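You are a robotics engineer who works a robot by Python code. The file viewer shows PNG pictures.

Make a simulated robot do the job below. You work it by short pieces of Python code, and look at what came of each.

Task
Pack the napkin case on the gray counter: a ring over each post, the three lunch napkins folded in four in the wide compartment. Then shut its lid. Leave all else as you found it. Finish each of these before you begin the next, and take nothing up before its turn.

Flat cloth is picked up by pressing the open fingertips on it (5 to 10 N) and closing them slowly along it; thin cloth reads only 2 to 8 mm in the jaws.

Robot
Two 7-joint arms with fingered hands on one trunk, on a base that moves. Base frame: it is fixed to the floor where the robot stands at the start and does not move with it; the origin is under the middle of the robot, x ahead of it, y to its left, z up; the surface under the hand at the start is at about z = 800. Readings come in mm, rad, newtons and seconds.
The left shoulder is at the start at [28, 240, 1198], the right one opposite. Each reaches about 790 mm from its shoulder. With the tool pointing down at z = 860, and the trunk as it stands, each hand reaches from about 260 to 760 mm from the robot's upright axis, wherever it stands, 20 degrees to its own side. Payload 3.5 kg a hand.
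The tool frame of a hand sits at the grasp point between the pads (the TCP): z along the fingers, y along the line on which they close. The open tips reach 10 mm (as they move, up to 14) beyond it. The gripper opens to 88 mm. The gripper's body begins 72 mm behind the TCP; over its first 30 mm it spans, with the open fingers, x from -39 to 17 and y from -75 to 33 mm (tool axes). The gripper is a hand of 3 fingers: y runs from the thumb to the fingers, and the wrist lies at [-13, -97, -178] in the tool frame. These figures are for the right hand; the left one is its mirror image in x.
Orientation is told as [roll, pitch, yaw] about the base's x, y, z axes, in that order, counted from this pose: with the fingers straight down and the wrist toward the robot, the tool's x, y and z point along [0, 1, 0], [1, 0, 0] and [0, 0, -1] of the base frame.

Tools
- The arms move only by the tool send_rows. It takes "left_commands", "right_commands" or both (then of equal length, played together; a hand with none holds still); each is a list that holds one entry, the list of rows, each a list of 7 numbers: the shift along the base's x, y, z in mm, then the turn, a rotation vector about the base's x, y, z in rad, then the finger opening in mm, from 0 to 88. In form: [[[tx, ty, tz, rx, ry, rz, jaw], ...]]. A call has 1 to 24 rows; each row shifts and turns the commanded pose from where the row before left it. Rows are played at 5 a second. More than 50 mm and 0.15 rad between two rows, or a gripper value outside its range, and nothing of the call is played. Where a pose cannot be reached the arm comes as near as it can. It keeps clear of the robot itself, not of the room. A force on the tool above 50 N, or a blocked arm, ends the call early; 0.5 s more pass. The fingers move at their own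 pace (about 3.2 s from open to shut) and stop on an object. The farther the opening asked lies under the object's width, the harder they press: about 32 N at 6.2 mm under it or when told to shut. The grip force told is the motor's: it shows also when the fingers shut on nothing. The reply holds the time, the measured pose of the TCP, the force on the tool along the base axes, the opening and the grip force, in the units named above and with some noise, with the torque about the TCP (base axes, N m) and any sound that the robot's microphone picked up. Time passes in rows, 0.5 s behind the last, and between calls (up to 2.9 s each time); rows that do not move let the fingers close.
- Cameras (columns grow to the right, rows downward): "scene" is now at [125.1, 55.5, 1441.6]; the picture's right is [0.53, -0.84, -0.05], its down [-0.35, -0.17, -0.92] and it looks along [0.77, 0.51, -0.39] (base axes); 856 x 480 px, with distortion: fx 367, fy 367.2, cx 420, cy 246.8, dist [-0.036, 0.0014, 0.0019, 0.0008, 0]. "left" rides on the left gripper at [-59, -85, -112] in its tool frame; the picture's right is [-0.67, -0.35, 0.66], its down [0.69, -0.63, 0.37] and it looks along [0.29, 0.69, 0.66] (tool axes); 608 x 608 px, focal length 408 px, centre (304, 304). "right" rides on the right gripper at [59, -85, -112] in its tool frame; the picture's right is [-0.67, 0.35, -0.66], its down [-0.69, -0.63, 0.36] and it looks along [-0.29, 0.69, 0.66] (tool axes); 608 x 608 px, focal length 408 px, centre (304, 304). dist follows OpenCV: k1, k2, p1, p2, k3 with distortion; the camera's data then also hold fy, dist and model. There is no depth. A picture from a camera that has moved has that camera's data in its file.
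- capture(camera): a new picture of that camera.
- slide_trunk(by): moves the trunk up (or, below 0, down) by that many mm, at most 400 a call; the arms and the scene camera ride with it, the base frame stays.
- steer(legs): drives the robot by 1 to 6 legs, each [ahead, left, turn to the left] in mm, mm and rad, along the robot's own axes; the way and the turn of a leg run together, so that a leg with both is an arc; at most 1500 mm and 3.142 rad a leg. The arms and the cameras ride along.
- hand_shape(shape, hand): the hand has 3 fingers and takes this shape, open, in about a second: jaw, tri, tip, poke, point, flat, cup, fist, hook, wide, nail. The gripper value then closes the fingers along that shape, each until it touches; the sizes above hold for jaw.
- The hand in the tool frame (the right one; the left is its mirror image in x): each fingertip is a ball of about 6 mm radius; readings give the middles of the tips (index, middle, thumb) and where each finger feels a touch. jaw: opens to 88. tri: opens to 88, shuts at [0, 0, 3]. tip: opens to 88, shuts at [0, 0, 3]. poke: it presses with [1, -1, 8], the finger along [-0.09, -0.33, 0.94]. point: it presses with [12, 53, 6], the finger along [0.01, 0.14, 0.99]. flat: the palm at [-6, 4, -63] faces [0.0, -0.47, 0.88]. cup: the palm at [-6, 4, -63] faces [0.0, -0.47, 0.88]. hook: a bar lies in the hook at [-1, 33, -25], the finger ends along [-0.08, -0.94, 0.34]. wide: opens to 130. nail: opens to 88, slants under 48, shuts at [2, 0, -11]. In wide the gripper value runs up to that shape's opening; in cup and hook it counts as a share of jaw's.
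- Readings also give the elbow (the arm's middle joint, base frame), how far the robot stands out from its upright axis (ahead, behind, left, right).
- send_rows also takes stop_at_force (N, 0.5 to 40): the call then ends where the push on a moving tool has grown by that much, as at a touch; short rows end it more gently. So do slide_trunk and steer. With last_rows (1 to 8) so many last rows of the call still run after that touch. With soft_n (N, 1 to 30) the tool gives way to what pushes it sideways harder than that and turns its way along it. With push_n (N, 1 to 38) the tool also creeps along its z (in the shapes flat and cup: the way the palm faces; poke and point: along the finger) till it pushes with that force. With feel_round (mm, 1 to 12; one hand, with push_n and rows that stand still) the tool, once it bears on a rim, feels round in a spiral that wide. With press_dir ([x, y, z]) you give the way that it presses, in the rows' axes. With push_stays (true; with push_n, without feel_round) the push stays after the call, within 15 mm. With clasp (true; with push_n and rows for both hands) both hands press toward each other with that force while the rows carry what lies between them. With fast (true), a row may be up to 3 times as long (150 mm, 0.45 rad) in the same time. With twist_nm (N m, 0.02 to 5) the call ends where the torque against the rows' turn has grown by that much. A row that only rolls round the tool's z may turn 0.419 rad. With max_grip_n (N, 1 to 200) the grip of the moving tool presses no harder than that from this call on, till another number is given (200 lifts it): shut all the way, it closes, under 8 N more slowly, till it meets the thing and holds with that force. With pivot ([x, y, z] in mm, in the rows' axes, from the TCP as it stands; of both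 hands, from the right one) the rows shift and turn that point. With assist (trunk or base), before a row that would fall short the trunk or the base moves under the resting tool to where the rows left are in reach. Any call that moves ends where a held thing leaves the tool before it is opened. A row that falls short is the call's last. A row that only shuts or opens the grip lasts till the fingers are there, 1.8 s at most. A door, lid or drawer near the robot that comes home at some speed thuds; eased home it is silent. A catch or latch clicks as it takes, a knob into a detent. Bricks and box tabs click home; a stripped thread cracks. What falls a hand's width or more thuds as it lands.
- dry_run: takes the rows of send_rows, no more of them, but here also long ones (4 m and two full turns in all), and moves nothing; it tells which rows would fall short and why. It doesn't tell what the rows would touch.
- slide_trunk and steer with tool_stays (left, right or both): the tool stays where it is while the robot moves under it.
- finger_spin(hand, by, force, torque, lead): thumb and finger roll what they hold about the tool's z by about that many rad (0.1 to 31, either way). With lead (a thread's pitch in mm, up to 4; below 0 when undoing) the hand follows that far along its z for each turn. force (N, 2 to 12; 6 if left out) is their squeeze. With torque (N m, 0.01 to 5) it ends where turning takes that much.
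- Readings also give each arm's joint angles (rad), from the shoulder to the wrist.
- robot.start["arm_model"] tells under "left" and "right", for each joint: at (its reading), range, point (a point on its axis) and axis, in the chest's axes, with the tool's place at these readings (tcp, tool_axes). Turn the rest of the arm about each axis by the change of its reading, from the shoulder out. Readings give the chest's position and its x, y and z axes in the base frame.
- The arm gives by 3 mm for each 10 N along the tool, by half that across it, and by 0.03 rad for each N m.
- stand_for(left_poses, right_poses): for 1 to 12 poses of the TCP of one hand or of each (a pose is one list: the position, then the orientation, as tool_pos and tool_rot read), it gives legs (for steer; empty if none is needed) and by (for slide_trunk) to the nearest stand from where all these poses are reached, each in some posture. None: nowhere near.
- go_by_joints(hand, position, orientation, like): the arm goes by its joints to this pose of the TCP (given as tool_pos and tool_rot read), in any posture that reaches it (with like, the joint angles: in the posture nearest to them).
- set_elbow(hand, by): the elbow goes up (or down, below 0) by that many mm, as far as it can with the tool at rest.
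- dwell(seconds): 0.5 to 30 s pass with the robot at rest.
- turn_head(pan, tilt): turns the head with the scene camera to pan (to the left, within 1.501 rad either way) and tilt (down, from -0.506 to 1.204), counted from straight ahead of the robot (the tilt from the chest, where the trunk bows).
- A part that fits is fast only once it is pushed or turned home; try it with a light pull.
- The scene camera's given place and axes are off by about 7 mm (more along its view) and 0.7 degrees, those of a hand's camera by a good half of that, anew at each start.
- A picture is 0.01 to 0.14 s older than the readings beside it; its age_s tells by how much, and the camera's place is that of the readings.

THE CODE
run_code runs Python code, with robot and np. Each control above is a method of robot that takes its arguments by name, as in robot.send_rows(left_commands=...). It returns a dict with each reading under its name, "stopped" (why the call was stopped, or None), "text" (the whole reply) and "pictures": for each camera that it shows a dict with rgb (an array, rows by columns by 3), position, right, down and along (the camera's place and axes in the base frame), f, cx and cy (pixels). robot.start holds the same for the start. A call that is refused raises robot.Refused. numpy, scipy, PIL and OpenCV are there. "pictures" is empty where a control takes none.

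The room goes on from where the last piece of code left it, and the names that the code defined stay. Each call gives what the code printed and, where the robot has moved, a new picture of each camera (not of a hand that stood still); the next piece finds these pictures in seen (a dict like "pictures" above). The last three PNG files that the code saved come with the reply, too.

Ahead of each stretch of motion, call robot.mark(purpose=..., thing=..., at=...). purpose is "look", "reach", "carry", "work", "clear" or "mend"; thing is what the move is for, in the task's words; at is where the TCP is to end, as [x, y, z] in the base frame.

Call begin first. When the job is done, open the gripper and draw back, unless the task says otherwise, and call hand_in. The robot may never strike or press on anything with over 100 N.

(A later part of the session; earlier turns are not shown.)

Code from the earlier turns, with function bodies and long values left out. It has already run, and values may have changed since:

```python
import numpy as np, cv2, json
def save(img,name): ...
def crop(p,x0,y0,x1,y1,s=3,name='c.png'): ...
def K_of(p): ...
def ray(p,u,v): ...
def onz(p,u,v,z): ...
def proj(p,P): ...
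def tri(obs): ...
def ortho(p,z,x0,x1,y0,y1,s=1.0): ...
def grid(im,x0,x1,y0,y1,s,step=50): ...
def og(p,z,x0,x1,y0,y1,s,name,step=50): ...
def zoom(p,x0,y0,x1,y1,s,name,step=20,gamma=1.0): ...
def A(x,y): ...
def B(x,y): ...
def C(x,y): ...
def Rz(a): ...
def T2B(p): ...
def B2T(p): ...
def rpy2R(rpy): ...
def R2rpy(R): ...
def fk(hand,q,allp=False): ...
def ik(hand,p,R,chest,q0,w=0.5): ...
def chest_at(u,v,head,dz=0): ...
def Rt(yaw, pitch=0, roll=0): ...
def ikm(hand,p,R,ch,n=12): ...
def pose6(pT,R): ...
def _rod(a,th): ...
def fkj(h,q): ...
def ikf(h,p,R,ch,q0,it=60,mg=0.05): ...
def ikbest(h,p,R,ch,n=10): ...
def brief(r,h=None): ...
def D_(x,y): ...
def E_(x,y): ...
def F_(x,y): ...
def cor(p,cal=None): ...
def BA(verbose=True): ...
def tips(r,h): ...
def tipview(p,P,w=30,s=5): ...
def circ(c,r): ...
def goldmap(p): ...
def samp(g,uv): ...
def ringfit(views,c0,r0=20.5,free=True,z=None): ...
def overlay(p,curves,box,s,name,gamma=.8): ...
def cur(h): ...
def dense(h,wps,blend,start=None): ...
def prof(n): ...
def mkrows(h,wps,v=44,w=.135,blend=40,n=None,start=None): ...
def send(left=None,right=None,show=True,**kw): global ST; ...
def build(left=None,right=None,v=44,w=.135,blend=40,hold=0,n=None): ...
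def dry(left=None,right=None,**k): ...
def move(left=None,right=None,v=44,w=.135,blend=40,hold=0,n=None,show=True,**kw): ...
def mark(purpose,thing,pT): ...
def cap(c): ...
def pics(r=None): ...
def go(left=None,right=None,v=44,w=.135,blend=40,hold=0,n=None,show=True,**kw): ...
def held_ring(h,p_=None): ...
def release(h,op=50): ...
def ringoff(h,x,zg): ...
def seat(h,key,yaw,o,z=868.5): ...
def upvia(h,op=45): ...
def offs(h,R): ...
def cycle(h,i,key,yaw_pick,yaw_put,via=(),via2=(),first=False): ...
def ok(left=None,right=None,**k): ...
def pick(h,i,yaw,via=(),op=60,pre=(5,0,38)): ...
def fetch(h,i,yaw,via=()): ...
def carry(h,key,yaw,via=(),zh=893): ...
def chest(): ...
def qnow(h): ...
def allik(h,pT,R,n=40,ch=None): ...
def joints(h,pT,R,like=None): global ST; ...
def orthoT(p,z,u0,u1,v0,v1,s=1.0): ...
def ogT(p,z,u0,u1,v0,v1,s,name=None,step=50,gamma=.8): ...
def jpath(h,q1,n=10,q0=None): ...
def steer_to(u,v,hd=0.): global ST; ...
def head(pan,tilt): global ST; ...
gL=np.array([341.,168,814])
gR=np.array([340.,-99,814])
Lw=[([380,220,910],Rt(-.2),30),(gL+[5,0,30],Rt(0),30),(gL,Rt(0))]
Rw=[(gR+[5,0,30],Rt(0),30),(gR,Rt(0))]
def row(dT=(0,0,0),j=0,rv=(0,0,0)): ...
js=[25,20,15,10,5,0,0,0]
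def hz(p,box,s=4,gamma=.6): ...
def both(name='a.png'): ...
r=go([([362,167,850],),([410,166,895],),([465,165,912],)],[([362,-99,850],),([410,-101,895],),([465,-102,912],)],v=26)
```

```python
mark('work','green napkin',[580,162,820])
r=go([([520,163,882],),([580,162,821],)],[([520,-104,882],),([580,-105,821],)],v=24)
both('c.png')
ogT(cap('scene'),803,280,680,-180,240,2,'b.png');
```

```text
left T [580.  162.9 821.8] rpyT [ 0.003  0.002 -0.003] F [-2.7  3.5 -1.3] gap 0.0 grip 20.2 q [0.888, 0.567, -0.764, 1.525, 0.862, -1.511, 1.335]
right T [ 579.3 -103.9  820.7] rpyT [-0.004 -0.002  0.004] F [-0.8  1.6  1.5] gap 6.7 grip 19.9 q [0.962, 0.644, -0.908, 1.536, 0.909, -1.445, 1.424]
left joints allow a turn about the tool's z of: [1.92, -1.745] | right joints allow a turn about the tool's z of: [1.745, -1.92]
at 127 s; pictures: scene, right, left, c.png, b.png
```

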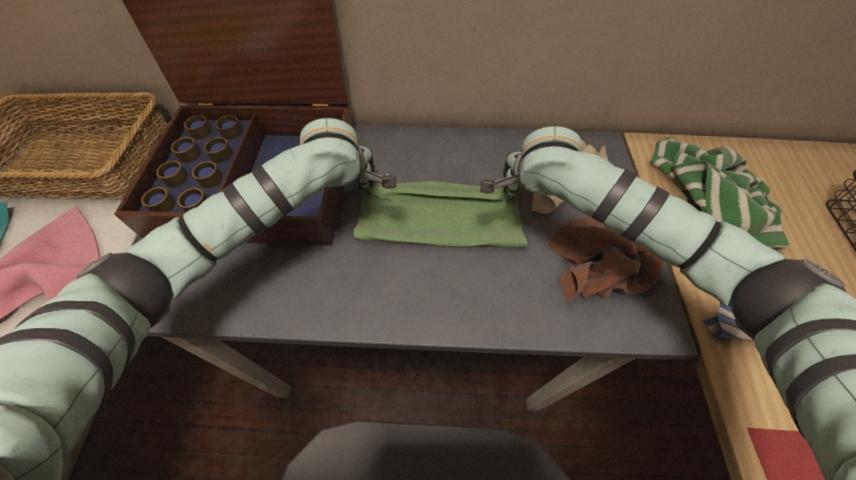

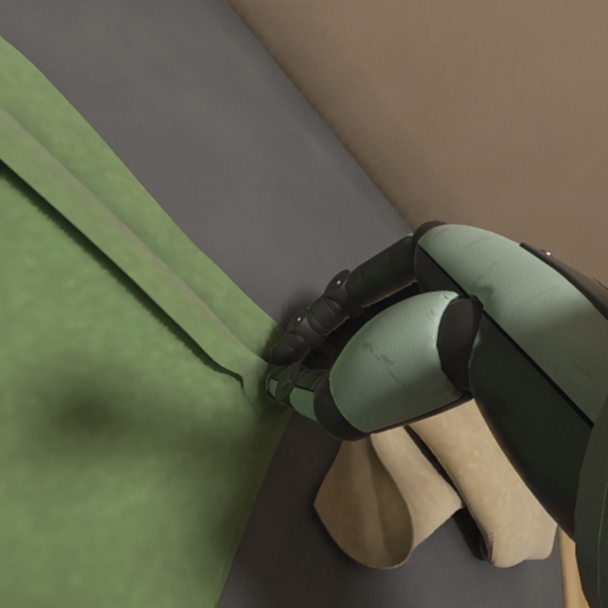

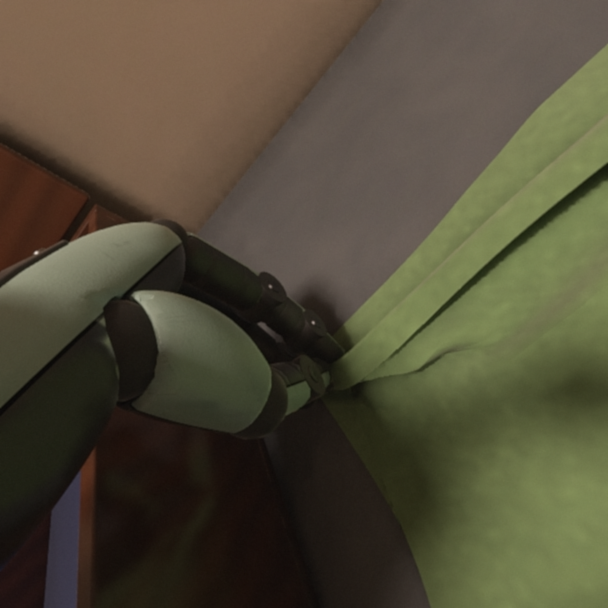

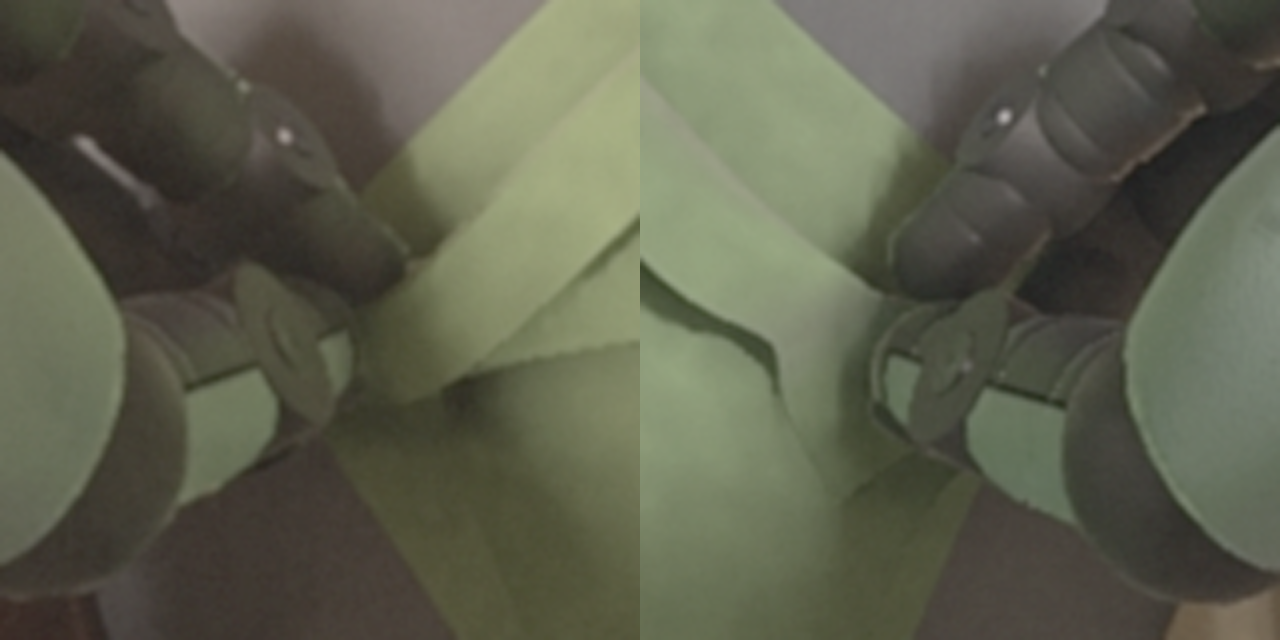

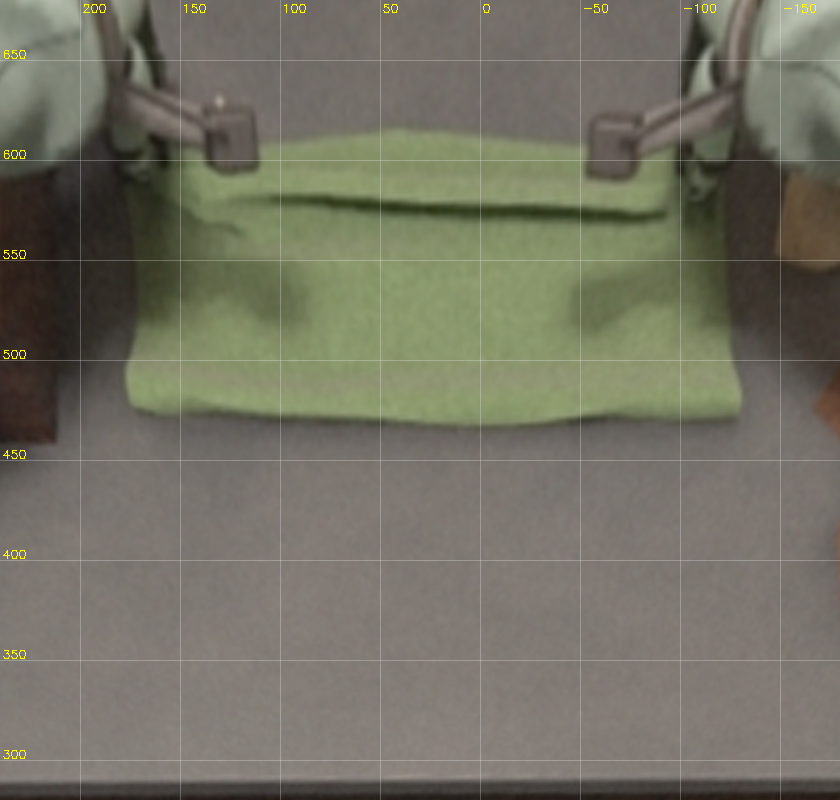

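```python
mark('clear','green napkin',[575,162,880])
rows=[row(j=12),row((0,0,2),24),row((0,0,10),30),row((0,0,22),30),row((-4,0,22),30)]
r=send(left=rows,right=rows)
ogT(cap('scene'),803,400,680,-180,240,2.5,'b.png');
```

```text
left T [575.9 162.6 876.7] rpyT [ 0.003  0.002 -0.002] F [-3.8  0.3 -1.9] gap 29.2 grip 0.0 q [0.935, 0.599, -0.7, 1.635, 0.997, -1.696, 1.396]
right T [ 575.2 -104.6  876.5] rpyT [-0.004 -0.002  0.004] F [ 1.6 -0.4 -0.9] gap 27.8 grip 0.0 q [1.026, 0.703, -0.867, 1.649, 1.054, -1.6, 1.485]
left joints allow a turn about the tool's z of: [2.094, -1.745] | right joints allow a turn about the tool's z of: [1.745, -2.094]
at 130 s; pictures: scene, right, left, b.png
```

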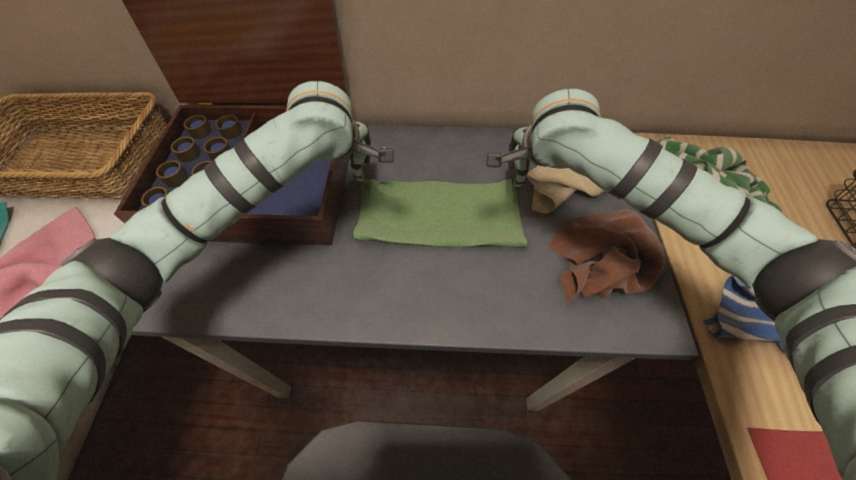

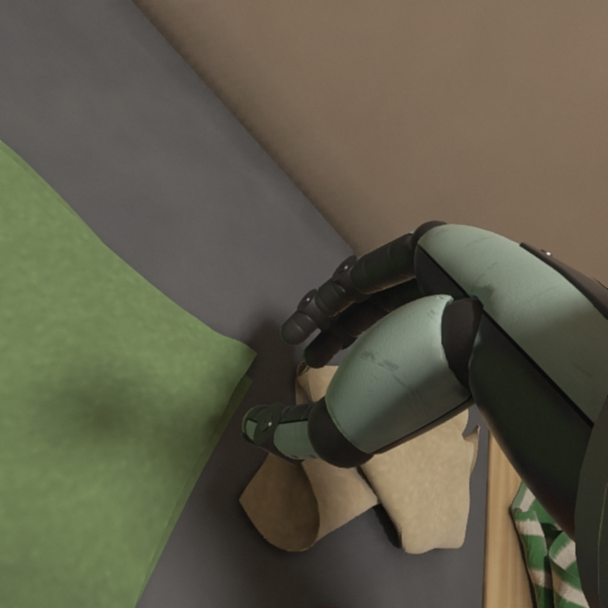

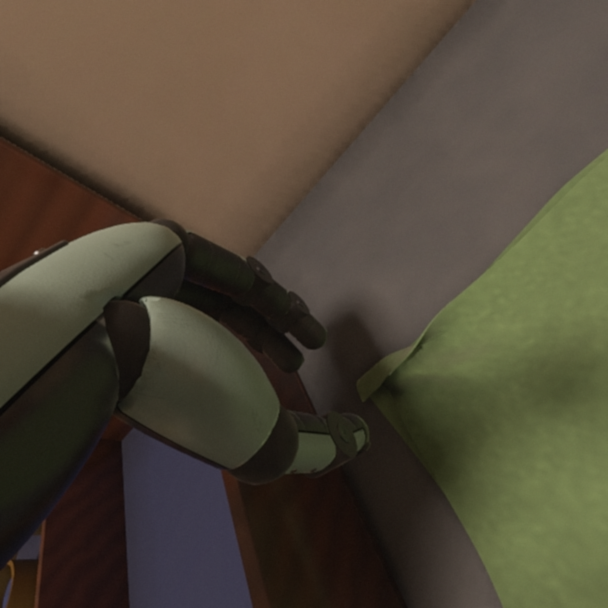

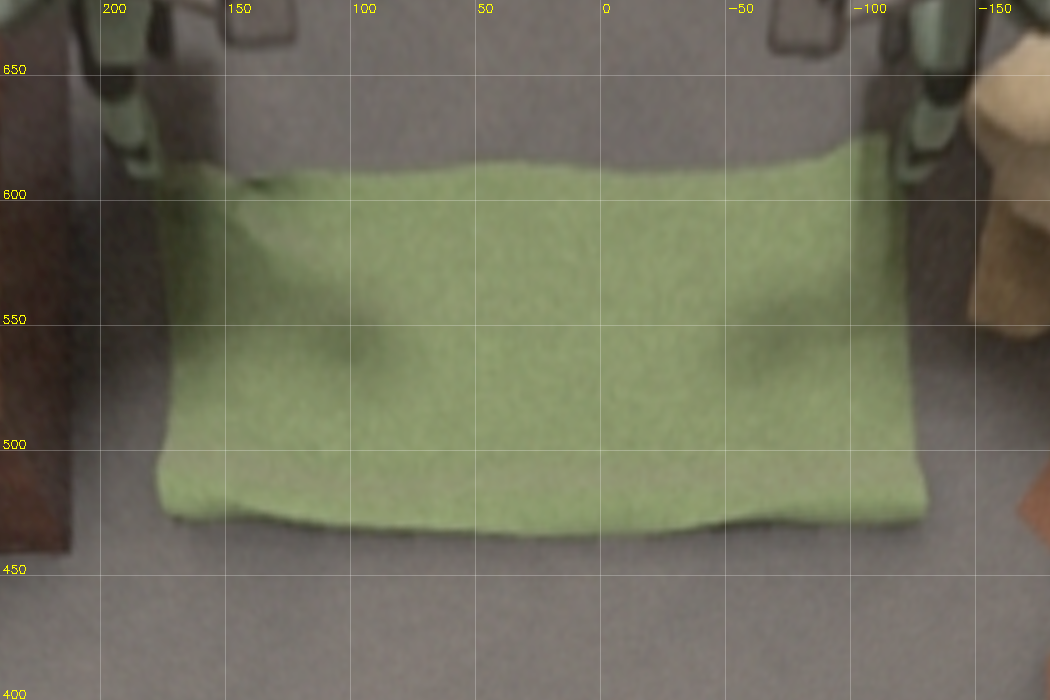

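```python
Lp=cap('left');Rp=cap('right');Sp=cap('scene')
save(np.hstack([hz(Lp,(330,280,500,480),4,.5),hz(Rp,(130,280,300,480),4,.5)]),'a.png')
zoom(Sp,340,165,545,260,6,'b.png')
```

```text
at 130 s; pictures: a.png, b.png
```

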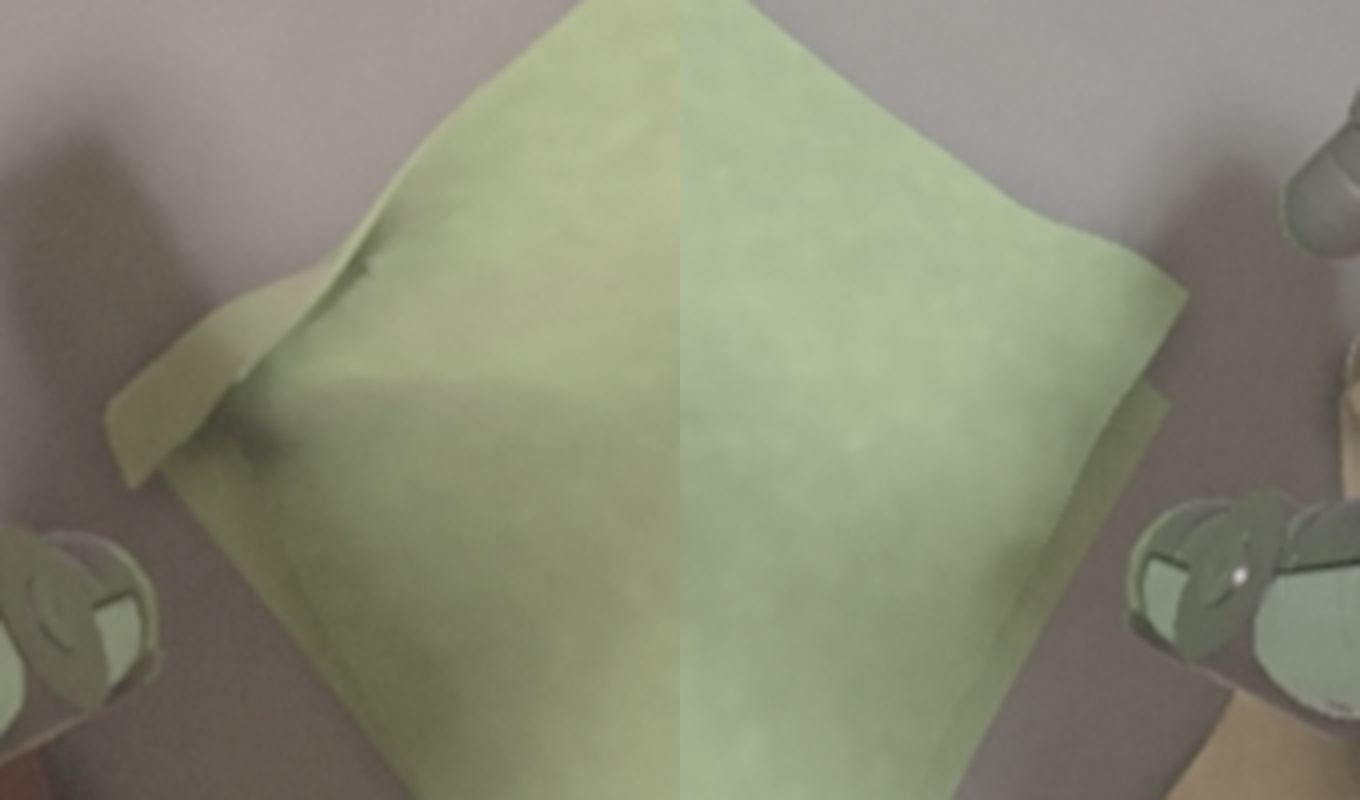

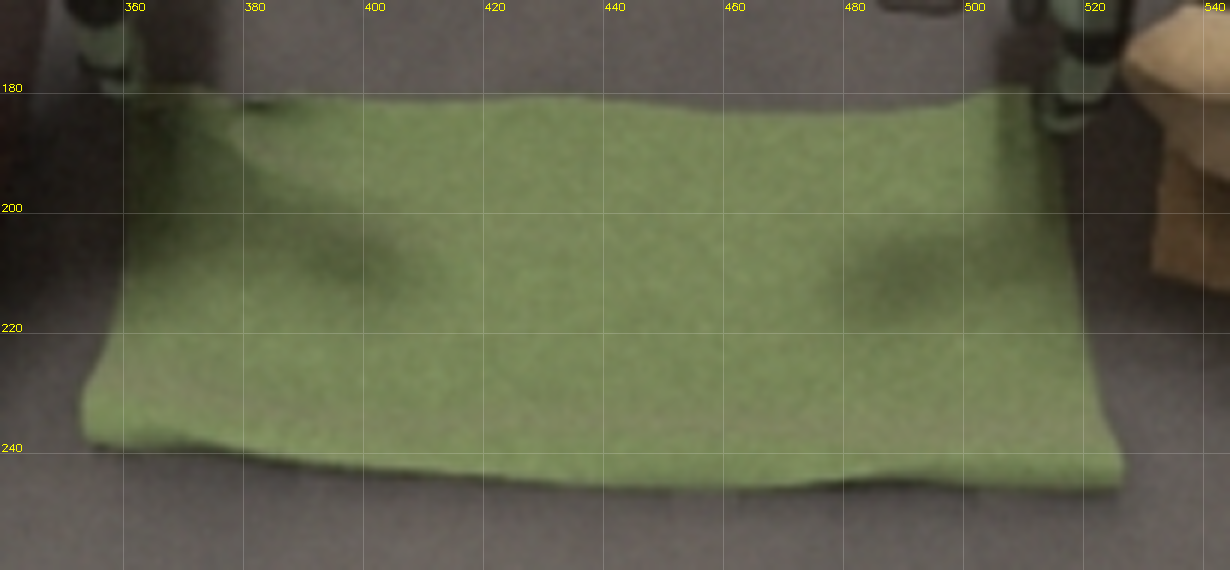

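```python
g=np.array([539.,26.5,818]);Rm=Rt(-np.pi/2)
Lw=[(g+[0,30,50],Rt(-1.3),52),(g+[0,0,25],Rm),(g,Rm)]
Rw=[([520,-160,920],),([430,-250,960],Rt(.3))]
print(ok(Lw,Rw))
print(ok(Lw+[(g+[0,0,-8],),(g+[0,0,165],),([400,313,1000],Rt(0)),([520,313,930],),([690,313,835],)],None))
for uu in (640,660,680): print(uu,ok(Lw+[(g+[0,0,-8],),(g+[0,0,165],),([420,313,1000],Rt(0)),([520,313,930],),([uu,313,835],)],None))
```

```text
OK
OK
640 OK
660 OK
680 OK
at 130 s; pictures: scene
```

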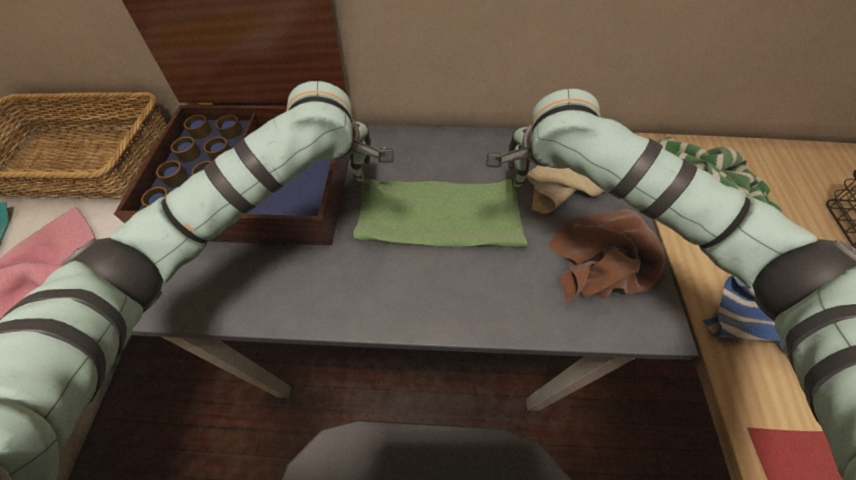

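```python
g=np.array([535.,26.5,816])
Lw=[(g+[0,30,55],Rt(-1.3),52),(g+[0,0,25],Rm),(g,Rm)]
Rw=[([530,-150,925],None,30),([440,-235,935],Rt(1.1),30)]
mark('reach','green napkin',g)
r=go(Lw,Rw,blend=25)
def pinch(h,j0,f=8,step=5,pre=3,**kw):
    js=list(np.arange(j0-step,0,-step))+[0,0,0]
    rows=[row(j=j0)]*pre+[row(j=j) for j in js]
    r=send(**{h:rows},push_n=f,**kw);print(r[h+'_fingertips']);return r
mark('work','green napkin',g)
r=pinch('left',52,8,pre=4)
ogT(cap('scene'),803,400,680,-180,240,2.5,'b.png');
```

```text
left T [535.7  26.6 815.9] rpyT [-0.007  0.    -1.571] F [-3.8  0.4  1.4] gap 51.1 grip 0.1 q [1.084, 0.332, -0.764, 1.051, 1.789, -1.414, -0.552]
right T [ 440.2 -234.9  935. ] rpyT [ 0.005 -0.002  1.098] F [1.1 0.9 0.1] gap 28.1 grip 0.1 q [0.63, 1.318, -0.48, 1.958, 2.025, -1.246, -0.138]
left joints allow a turn about the tool's z of: [0.524, -2.618] | right joints allow a turn about the tool's z of: [1.92, -1.396]
left T [535.6  25.9 809.1] rpyT [-0.005 -0.004 -1.571] F [ 0.6 -1.5  7. ] gap 8.9 grip 20.1 q [1.075, 0.321, -0.763, 1.031, 1.78, -1.4, -0.576]
left joints allow a turn about the tool's z of: [0.524, -2.618]
[[-6.9, 7.0, 1.9], [9.2, 8.0, 2.2], [-0.4, -5.0, 0.7]]
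at 140 s; pictures: scene, right, left, b.png
```

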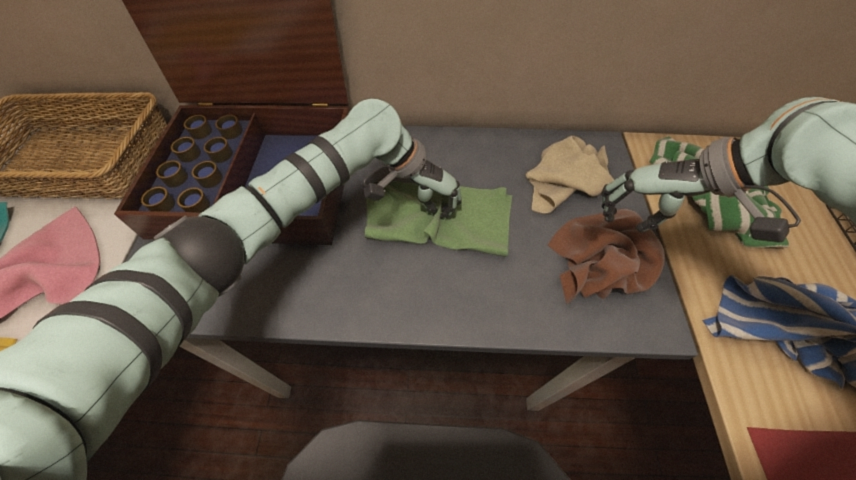

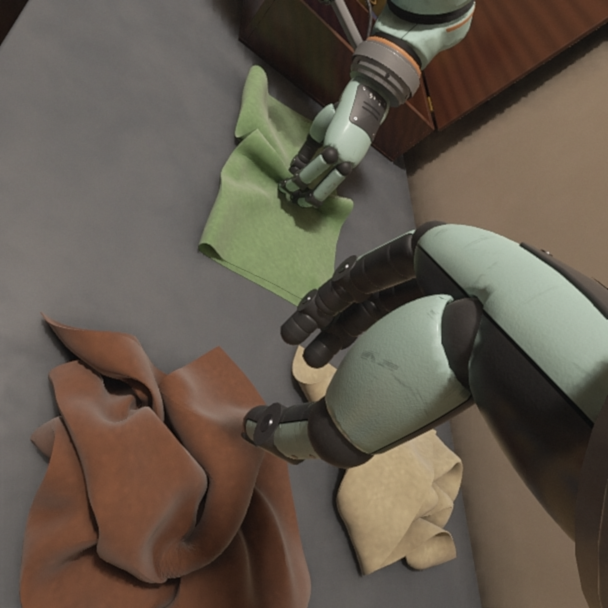

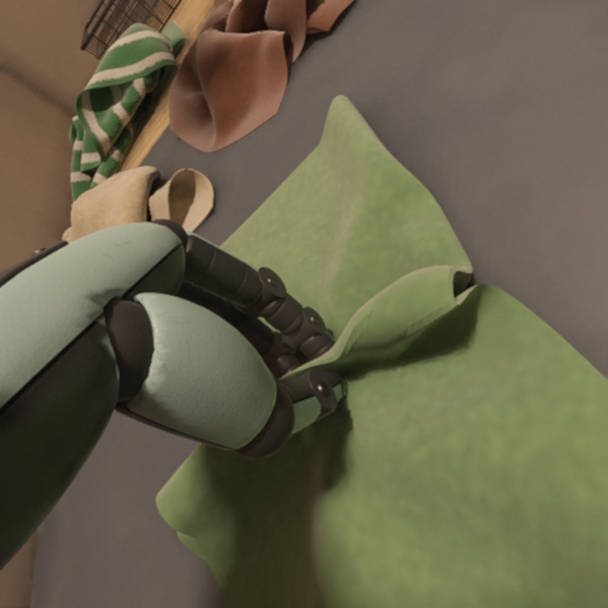

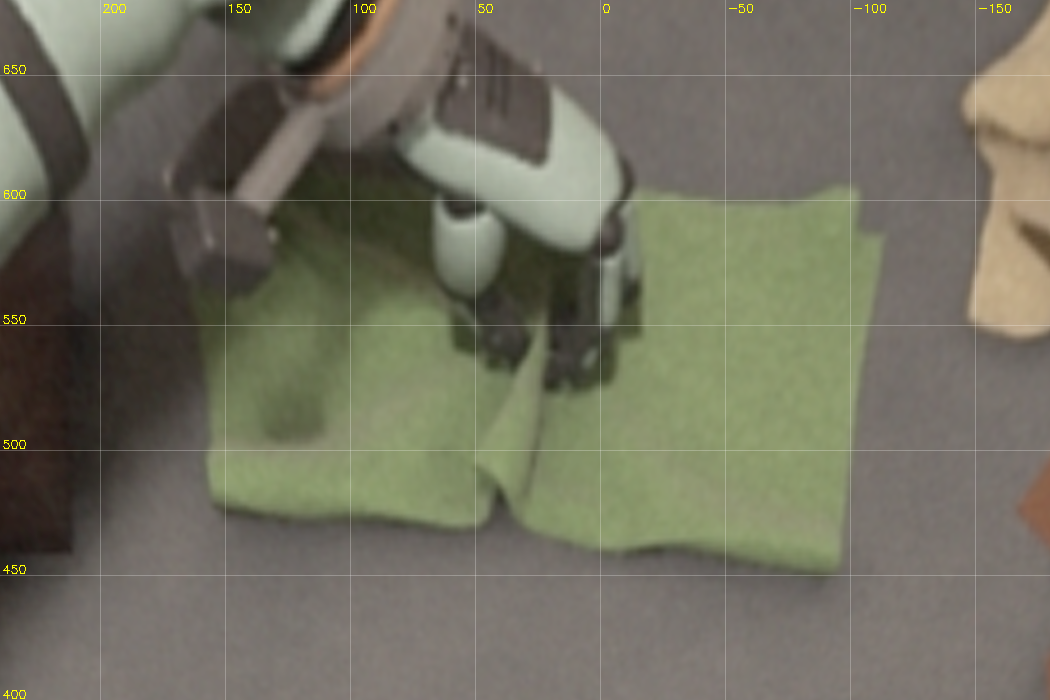

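```python
mark('work','green napkin',[525,40,985])
r=go([([535,27,900],),([525,40,985],)],v=28)
Sp=cap('scene');Rp=cap('right');zoom(Sp,330,100,560,290,4,'a.png');zoom(Rp,150,0,480,330,2.5,'b.png')
```

```text
left T [525.3  40.9 981.6] rpyT [-0.007  0.    -1.569] F [-0.8  0.3 -0.3] gap 8.1 grip 20.0 q [1.283, 0.538, -0.735, 1.353, 2.046, -1.655, -0.159]
left joints allow a turn about the tool's z of: [1.047, -2.967]
at 142 s; pictures: scene, left, a.png, b.png
```

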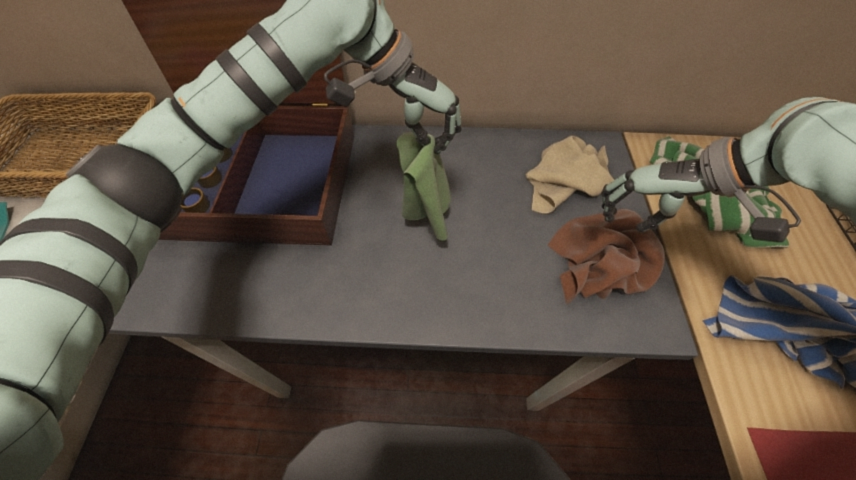

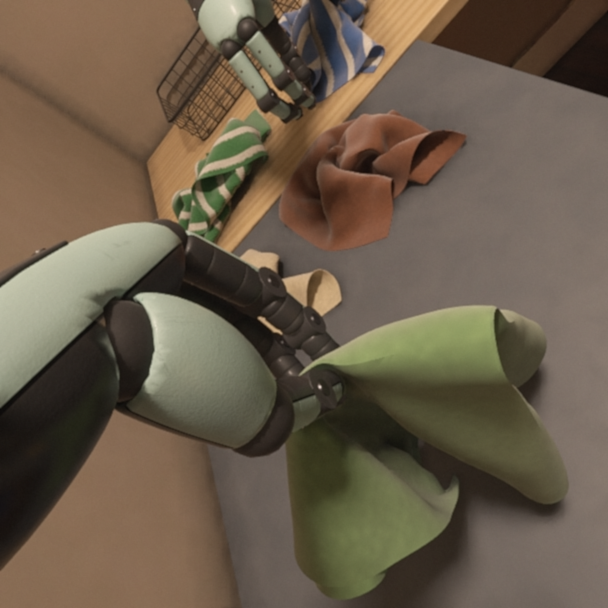

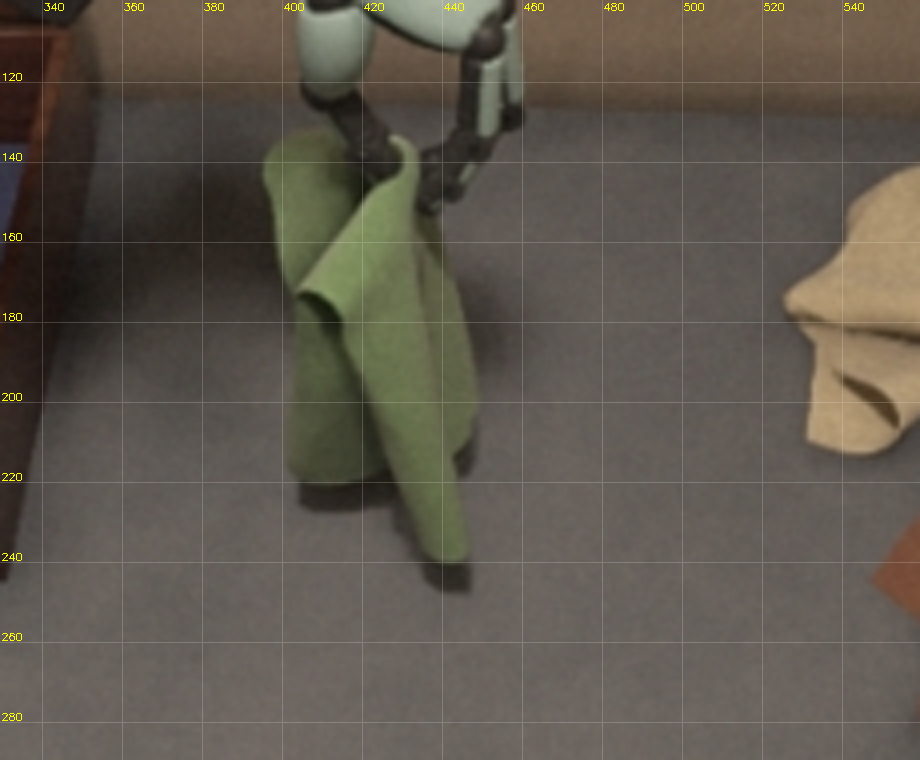

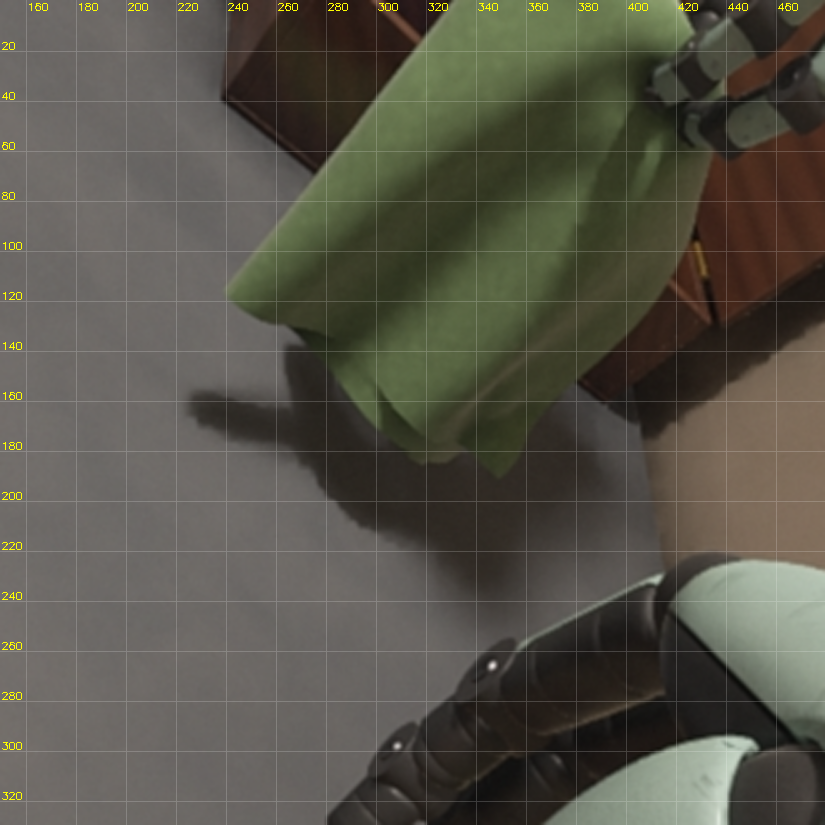

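```python
Lw=[([410,130,988],Rt(-.9)),([385,290,985],Rt(-.05)),([430,311,945],Rt(0)),([500,311,910],),([550,311,900],)]
mark('carry','green napkin',[685,311,825])
r=go(Lw,v=32,w=.12,blend=50)
Sp=cap('scene');zoom(Sp,170,90,400,290,4,'a.png')
```

```text
left T [549.1 310.7 899.9] rpyT [0.003 0.005 0.   ] F [-1.3 -0.  -1.4] gap 4.4 grip 20.4 q [0.862, 1.114, -0.742, 1.812, 1.211, -1.384, 1.25]
left joints allow a turn about the tool's z of: [2.618, -1.222]
at 147 s; pictures: scene, left, a.png
```

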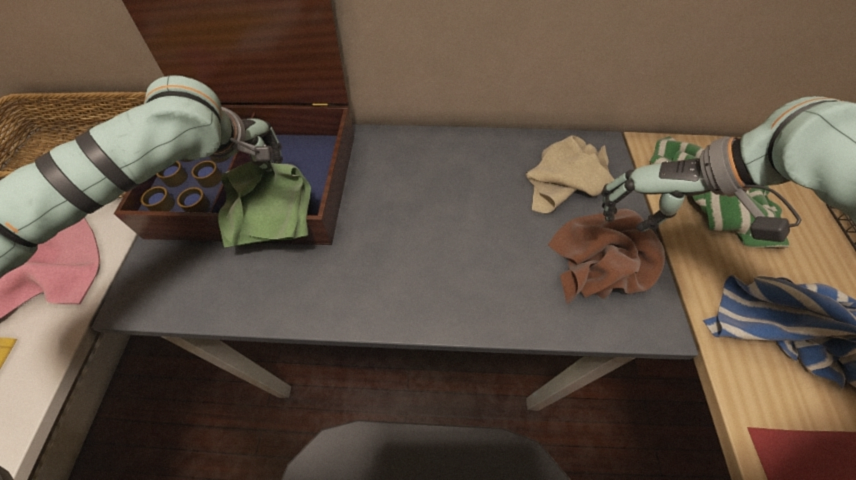

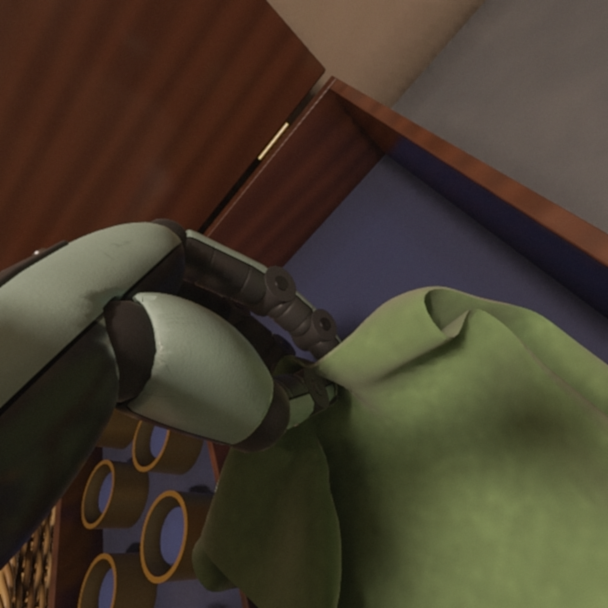

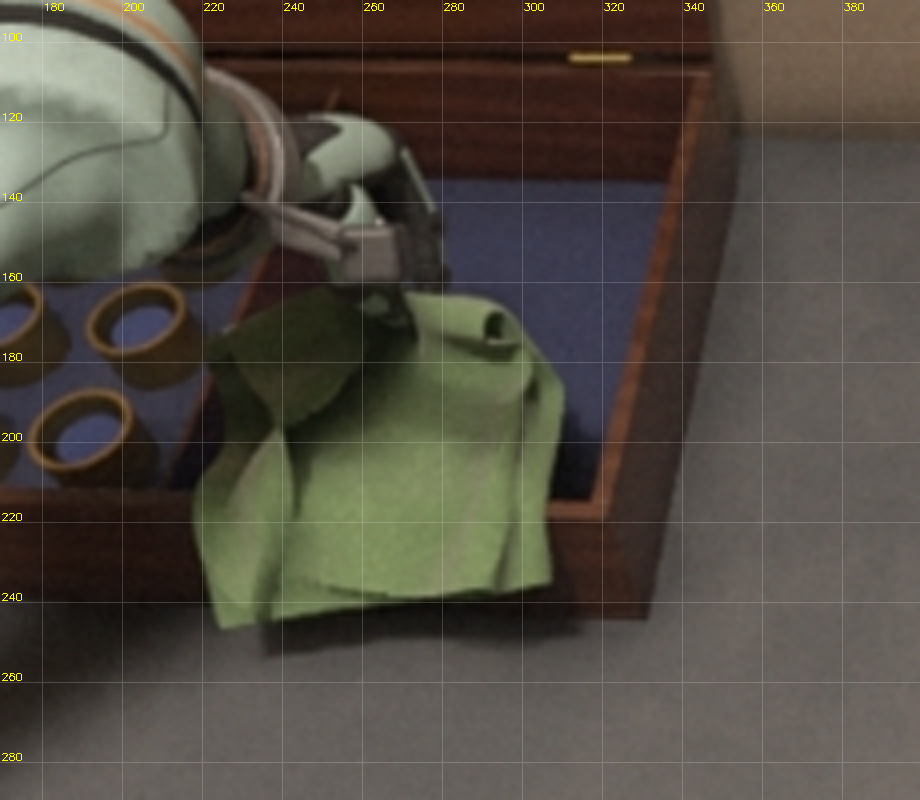

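```python
Lp=cap('left');Rp=cap('right');Sp=cap('scene')
save(hz(Lp,(150,250,608,608),2.5,.5),'a.png');save(hz(Rp,(180,0,440,200),4,.6),'b.png');save(hz(Sp,(200,140,330,260),8,.5),'c.png')
```

```text
at 148 s; pictures: a.png, b.png, c.png
```

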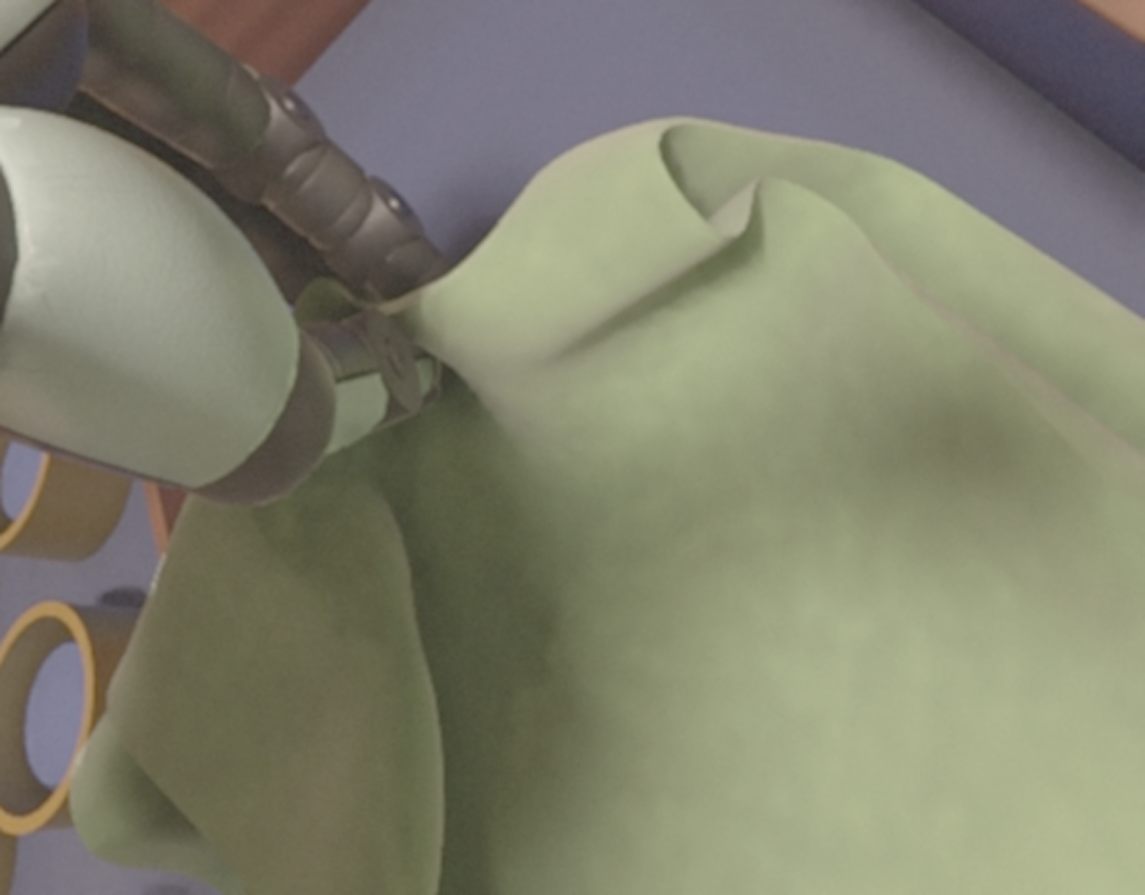

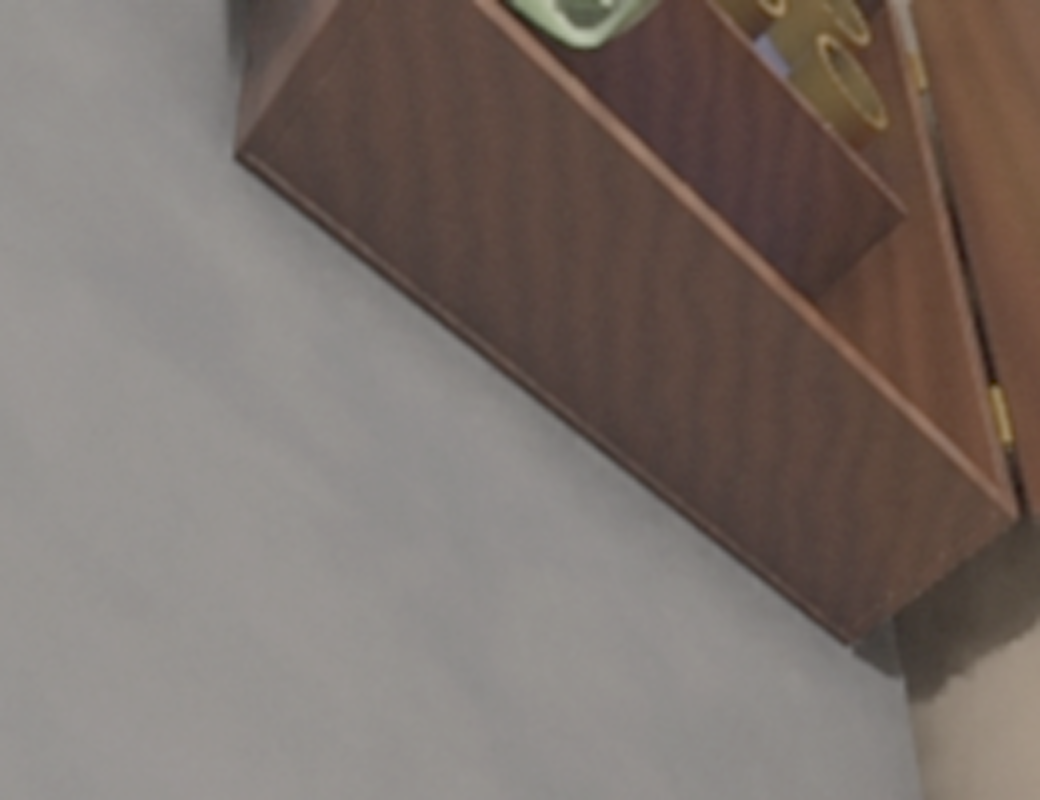

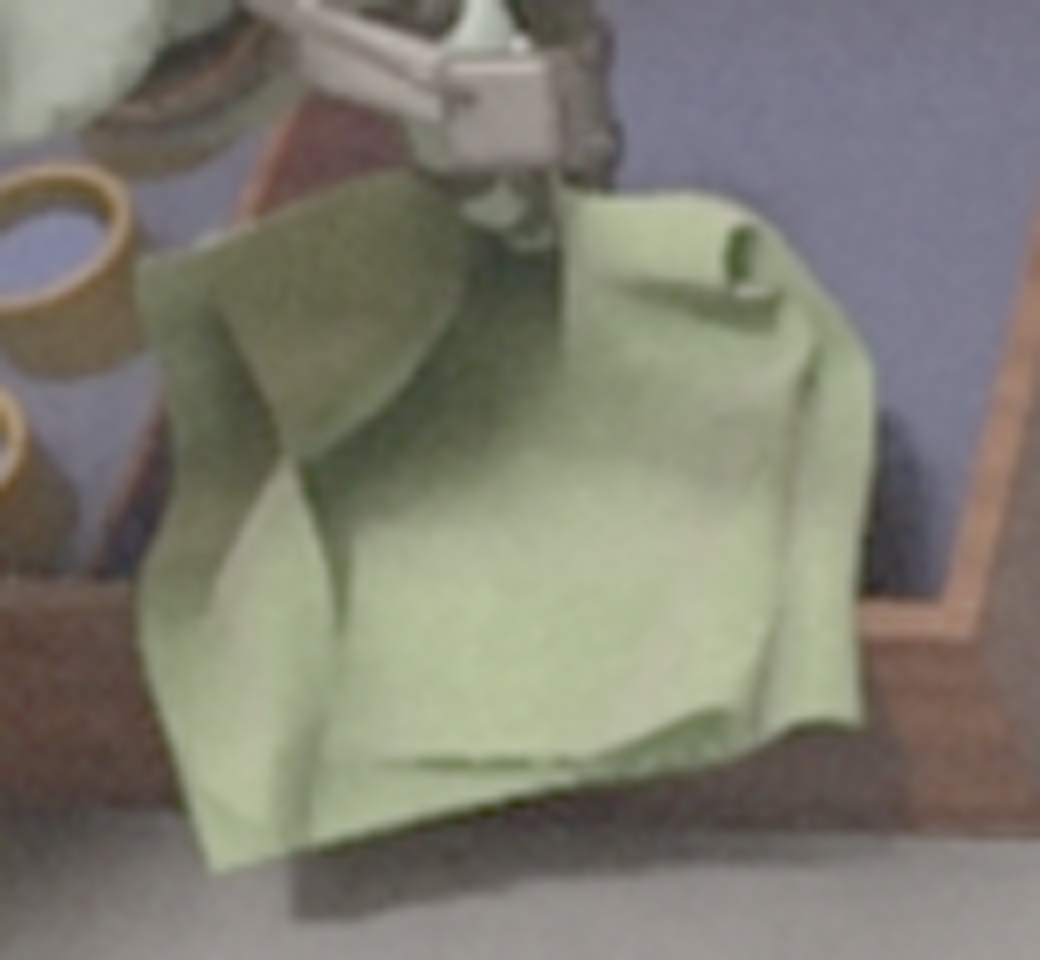

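```python
for pit in (-.4,-.6,-.8,-1.0):
    print(pit,ok([([545,311,905],Rt(0,pit))]))
for (bu,bv,dz) in ((-8,27,0),(40,27,0),(60,27,0),(40,27,-60),(60,27,-60)):
    cp,cR=chest();ch=(cp+T2B([bu+8+(-dz*.3),bv-27,dz]),cR)
    print(bu,dz,[[round(ikf('left',T2B([uu,311,828]),Rt(0,pit),ch,qnow('left'))[1]) for uu in (610,640,670)] for pit in (-.4,-.6,-.8)])
```

```text
-0.4 OK
-0.6 OK
-0.8 OK
-1.0 OK
-8 0 [[0, 0, 14], [0, 20, 58], [27, 68, 86]]
40 0 [[0, 0, 0], [0, 0, 8], [0, 17, 59]]
60 0 [[0, 0, 0], [0, 0, 0], [0, 1, 22]]
40 -60 [[0, 0, 0], [0, 0, 0], [0, 0, 17]]
60 -60 [[0, 0, 0], [0, 0, 0], [0, 0, 1]]
at 148 s; pictures: scene
```

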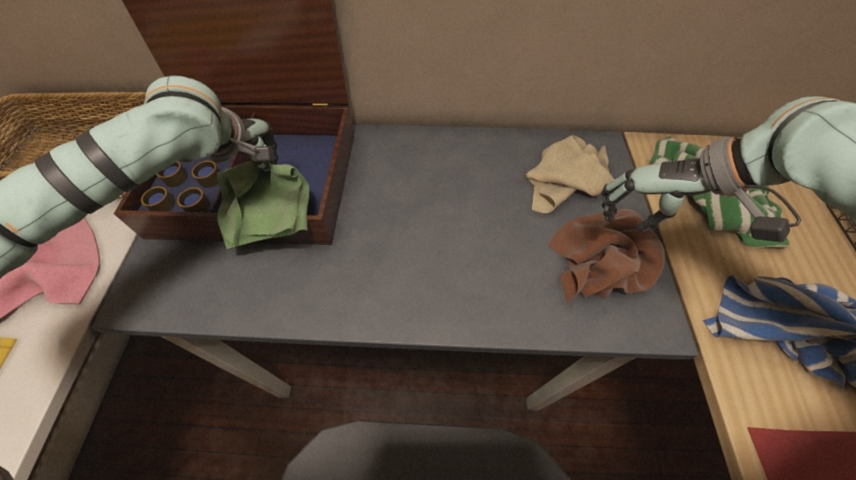

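```python
w=[([572,311,897],Rt(0,-.85))]
print(ok(w))
r=go(w,w=.11)
Sp=cap('scene');save(hz(Sp,(190,110,350,260),7,.5),'c.png')
```

```text
OK
left T [572.4 310.6 897.2] rpyT [0.003 0.843 0.004] F [-3.3  0.2 -0.3] gap 3.0 grip 20.7 q [1.415, 0.564, -0.939, 0.428, 1.991, -2.098, 0.827]
left joints allow a turn about the tool's z of: [0.0, -0.524]
at 151 s; pictures: scene, left, c.png
```

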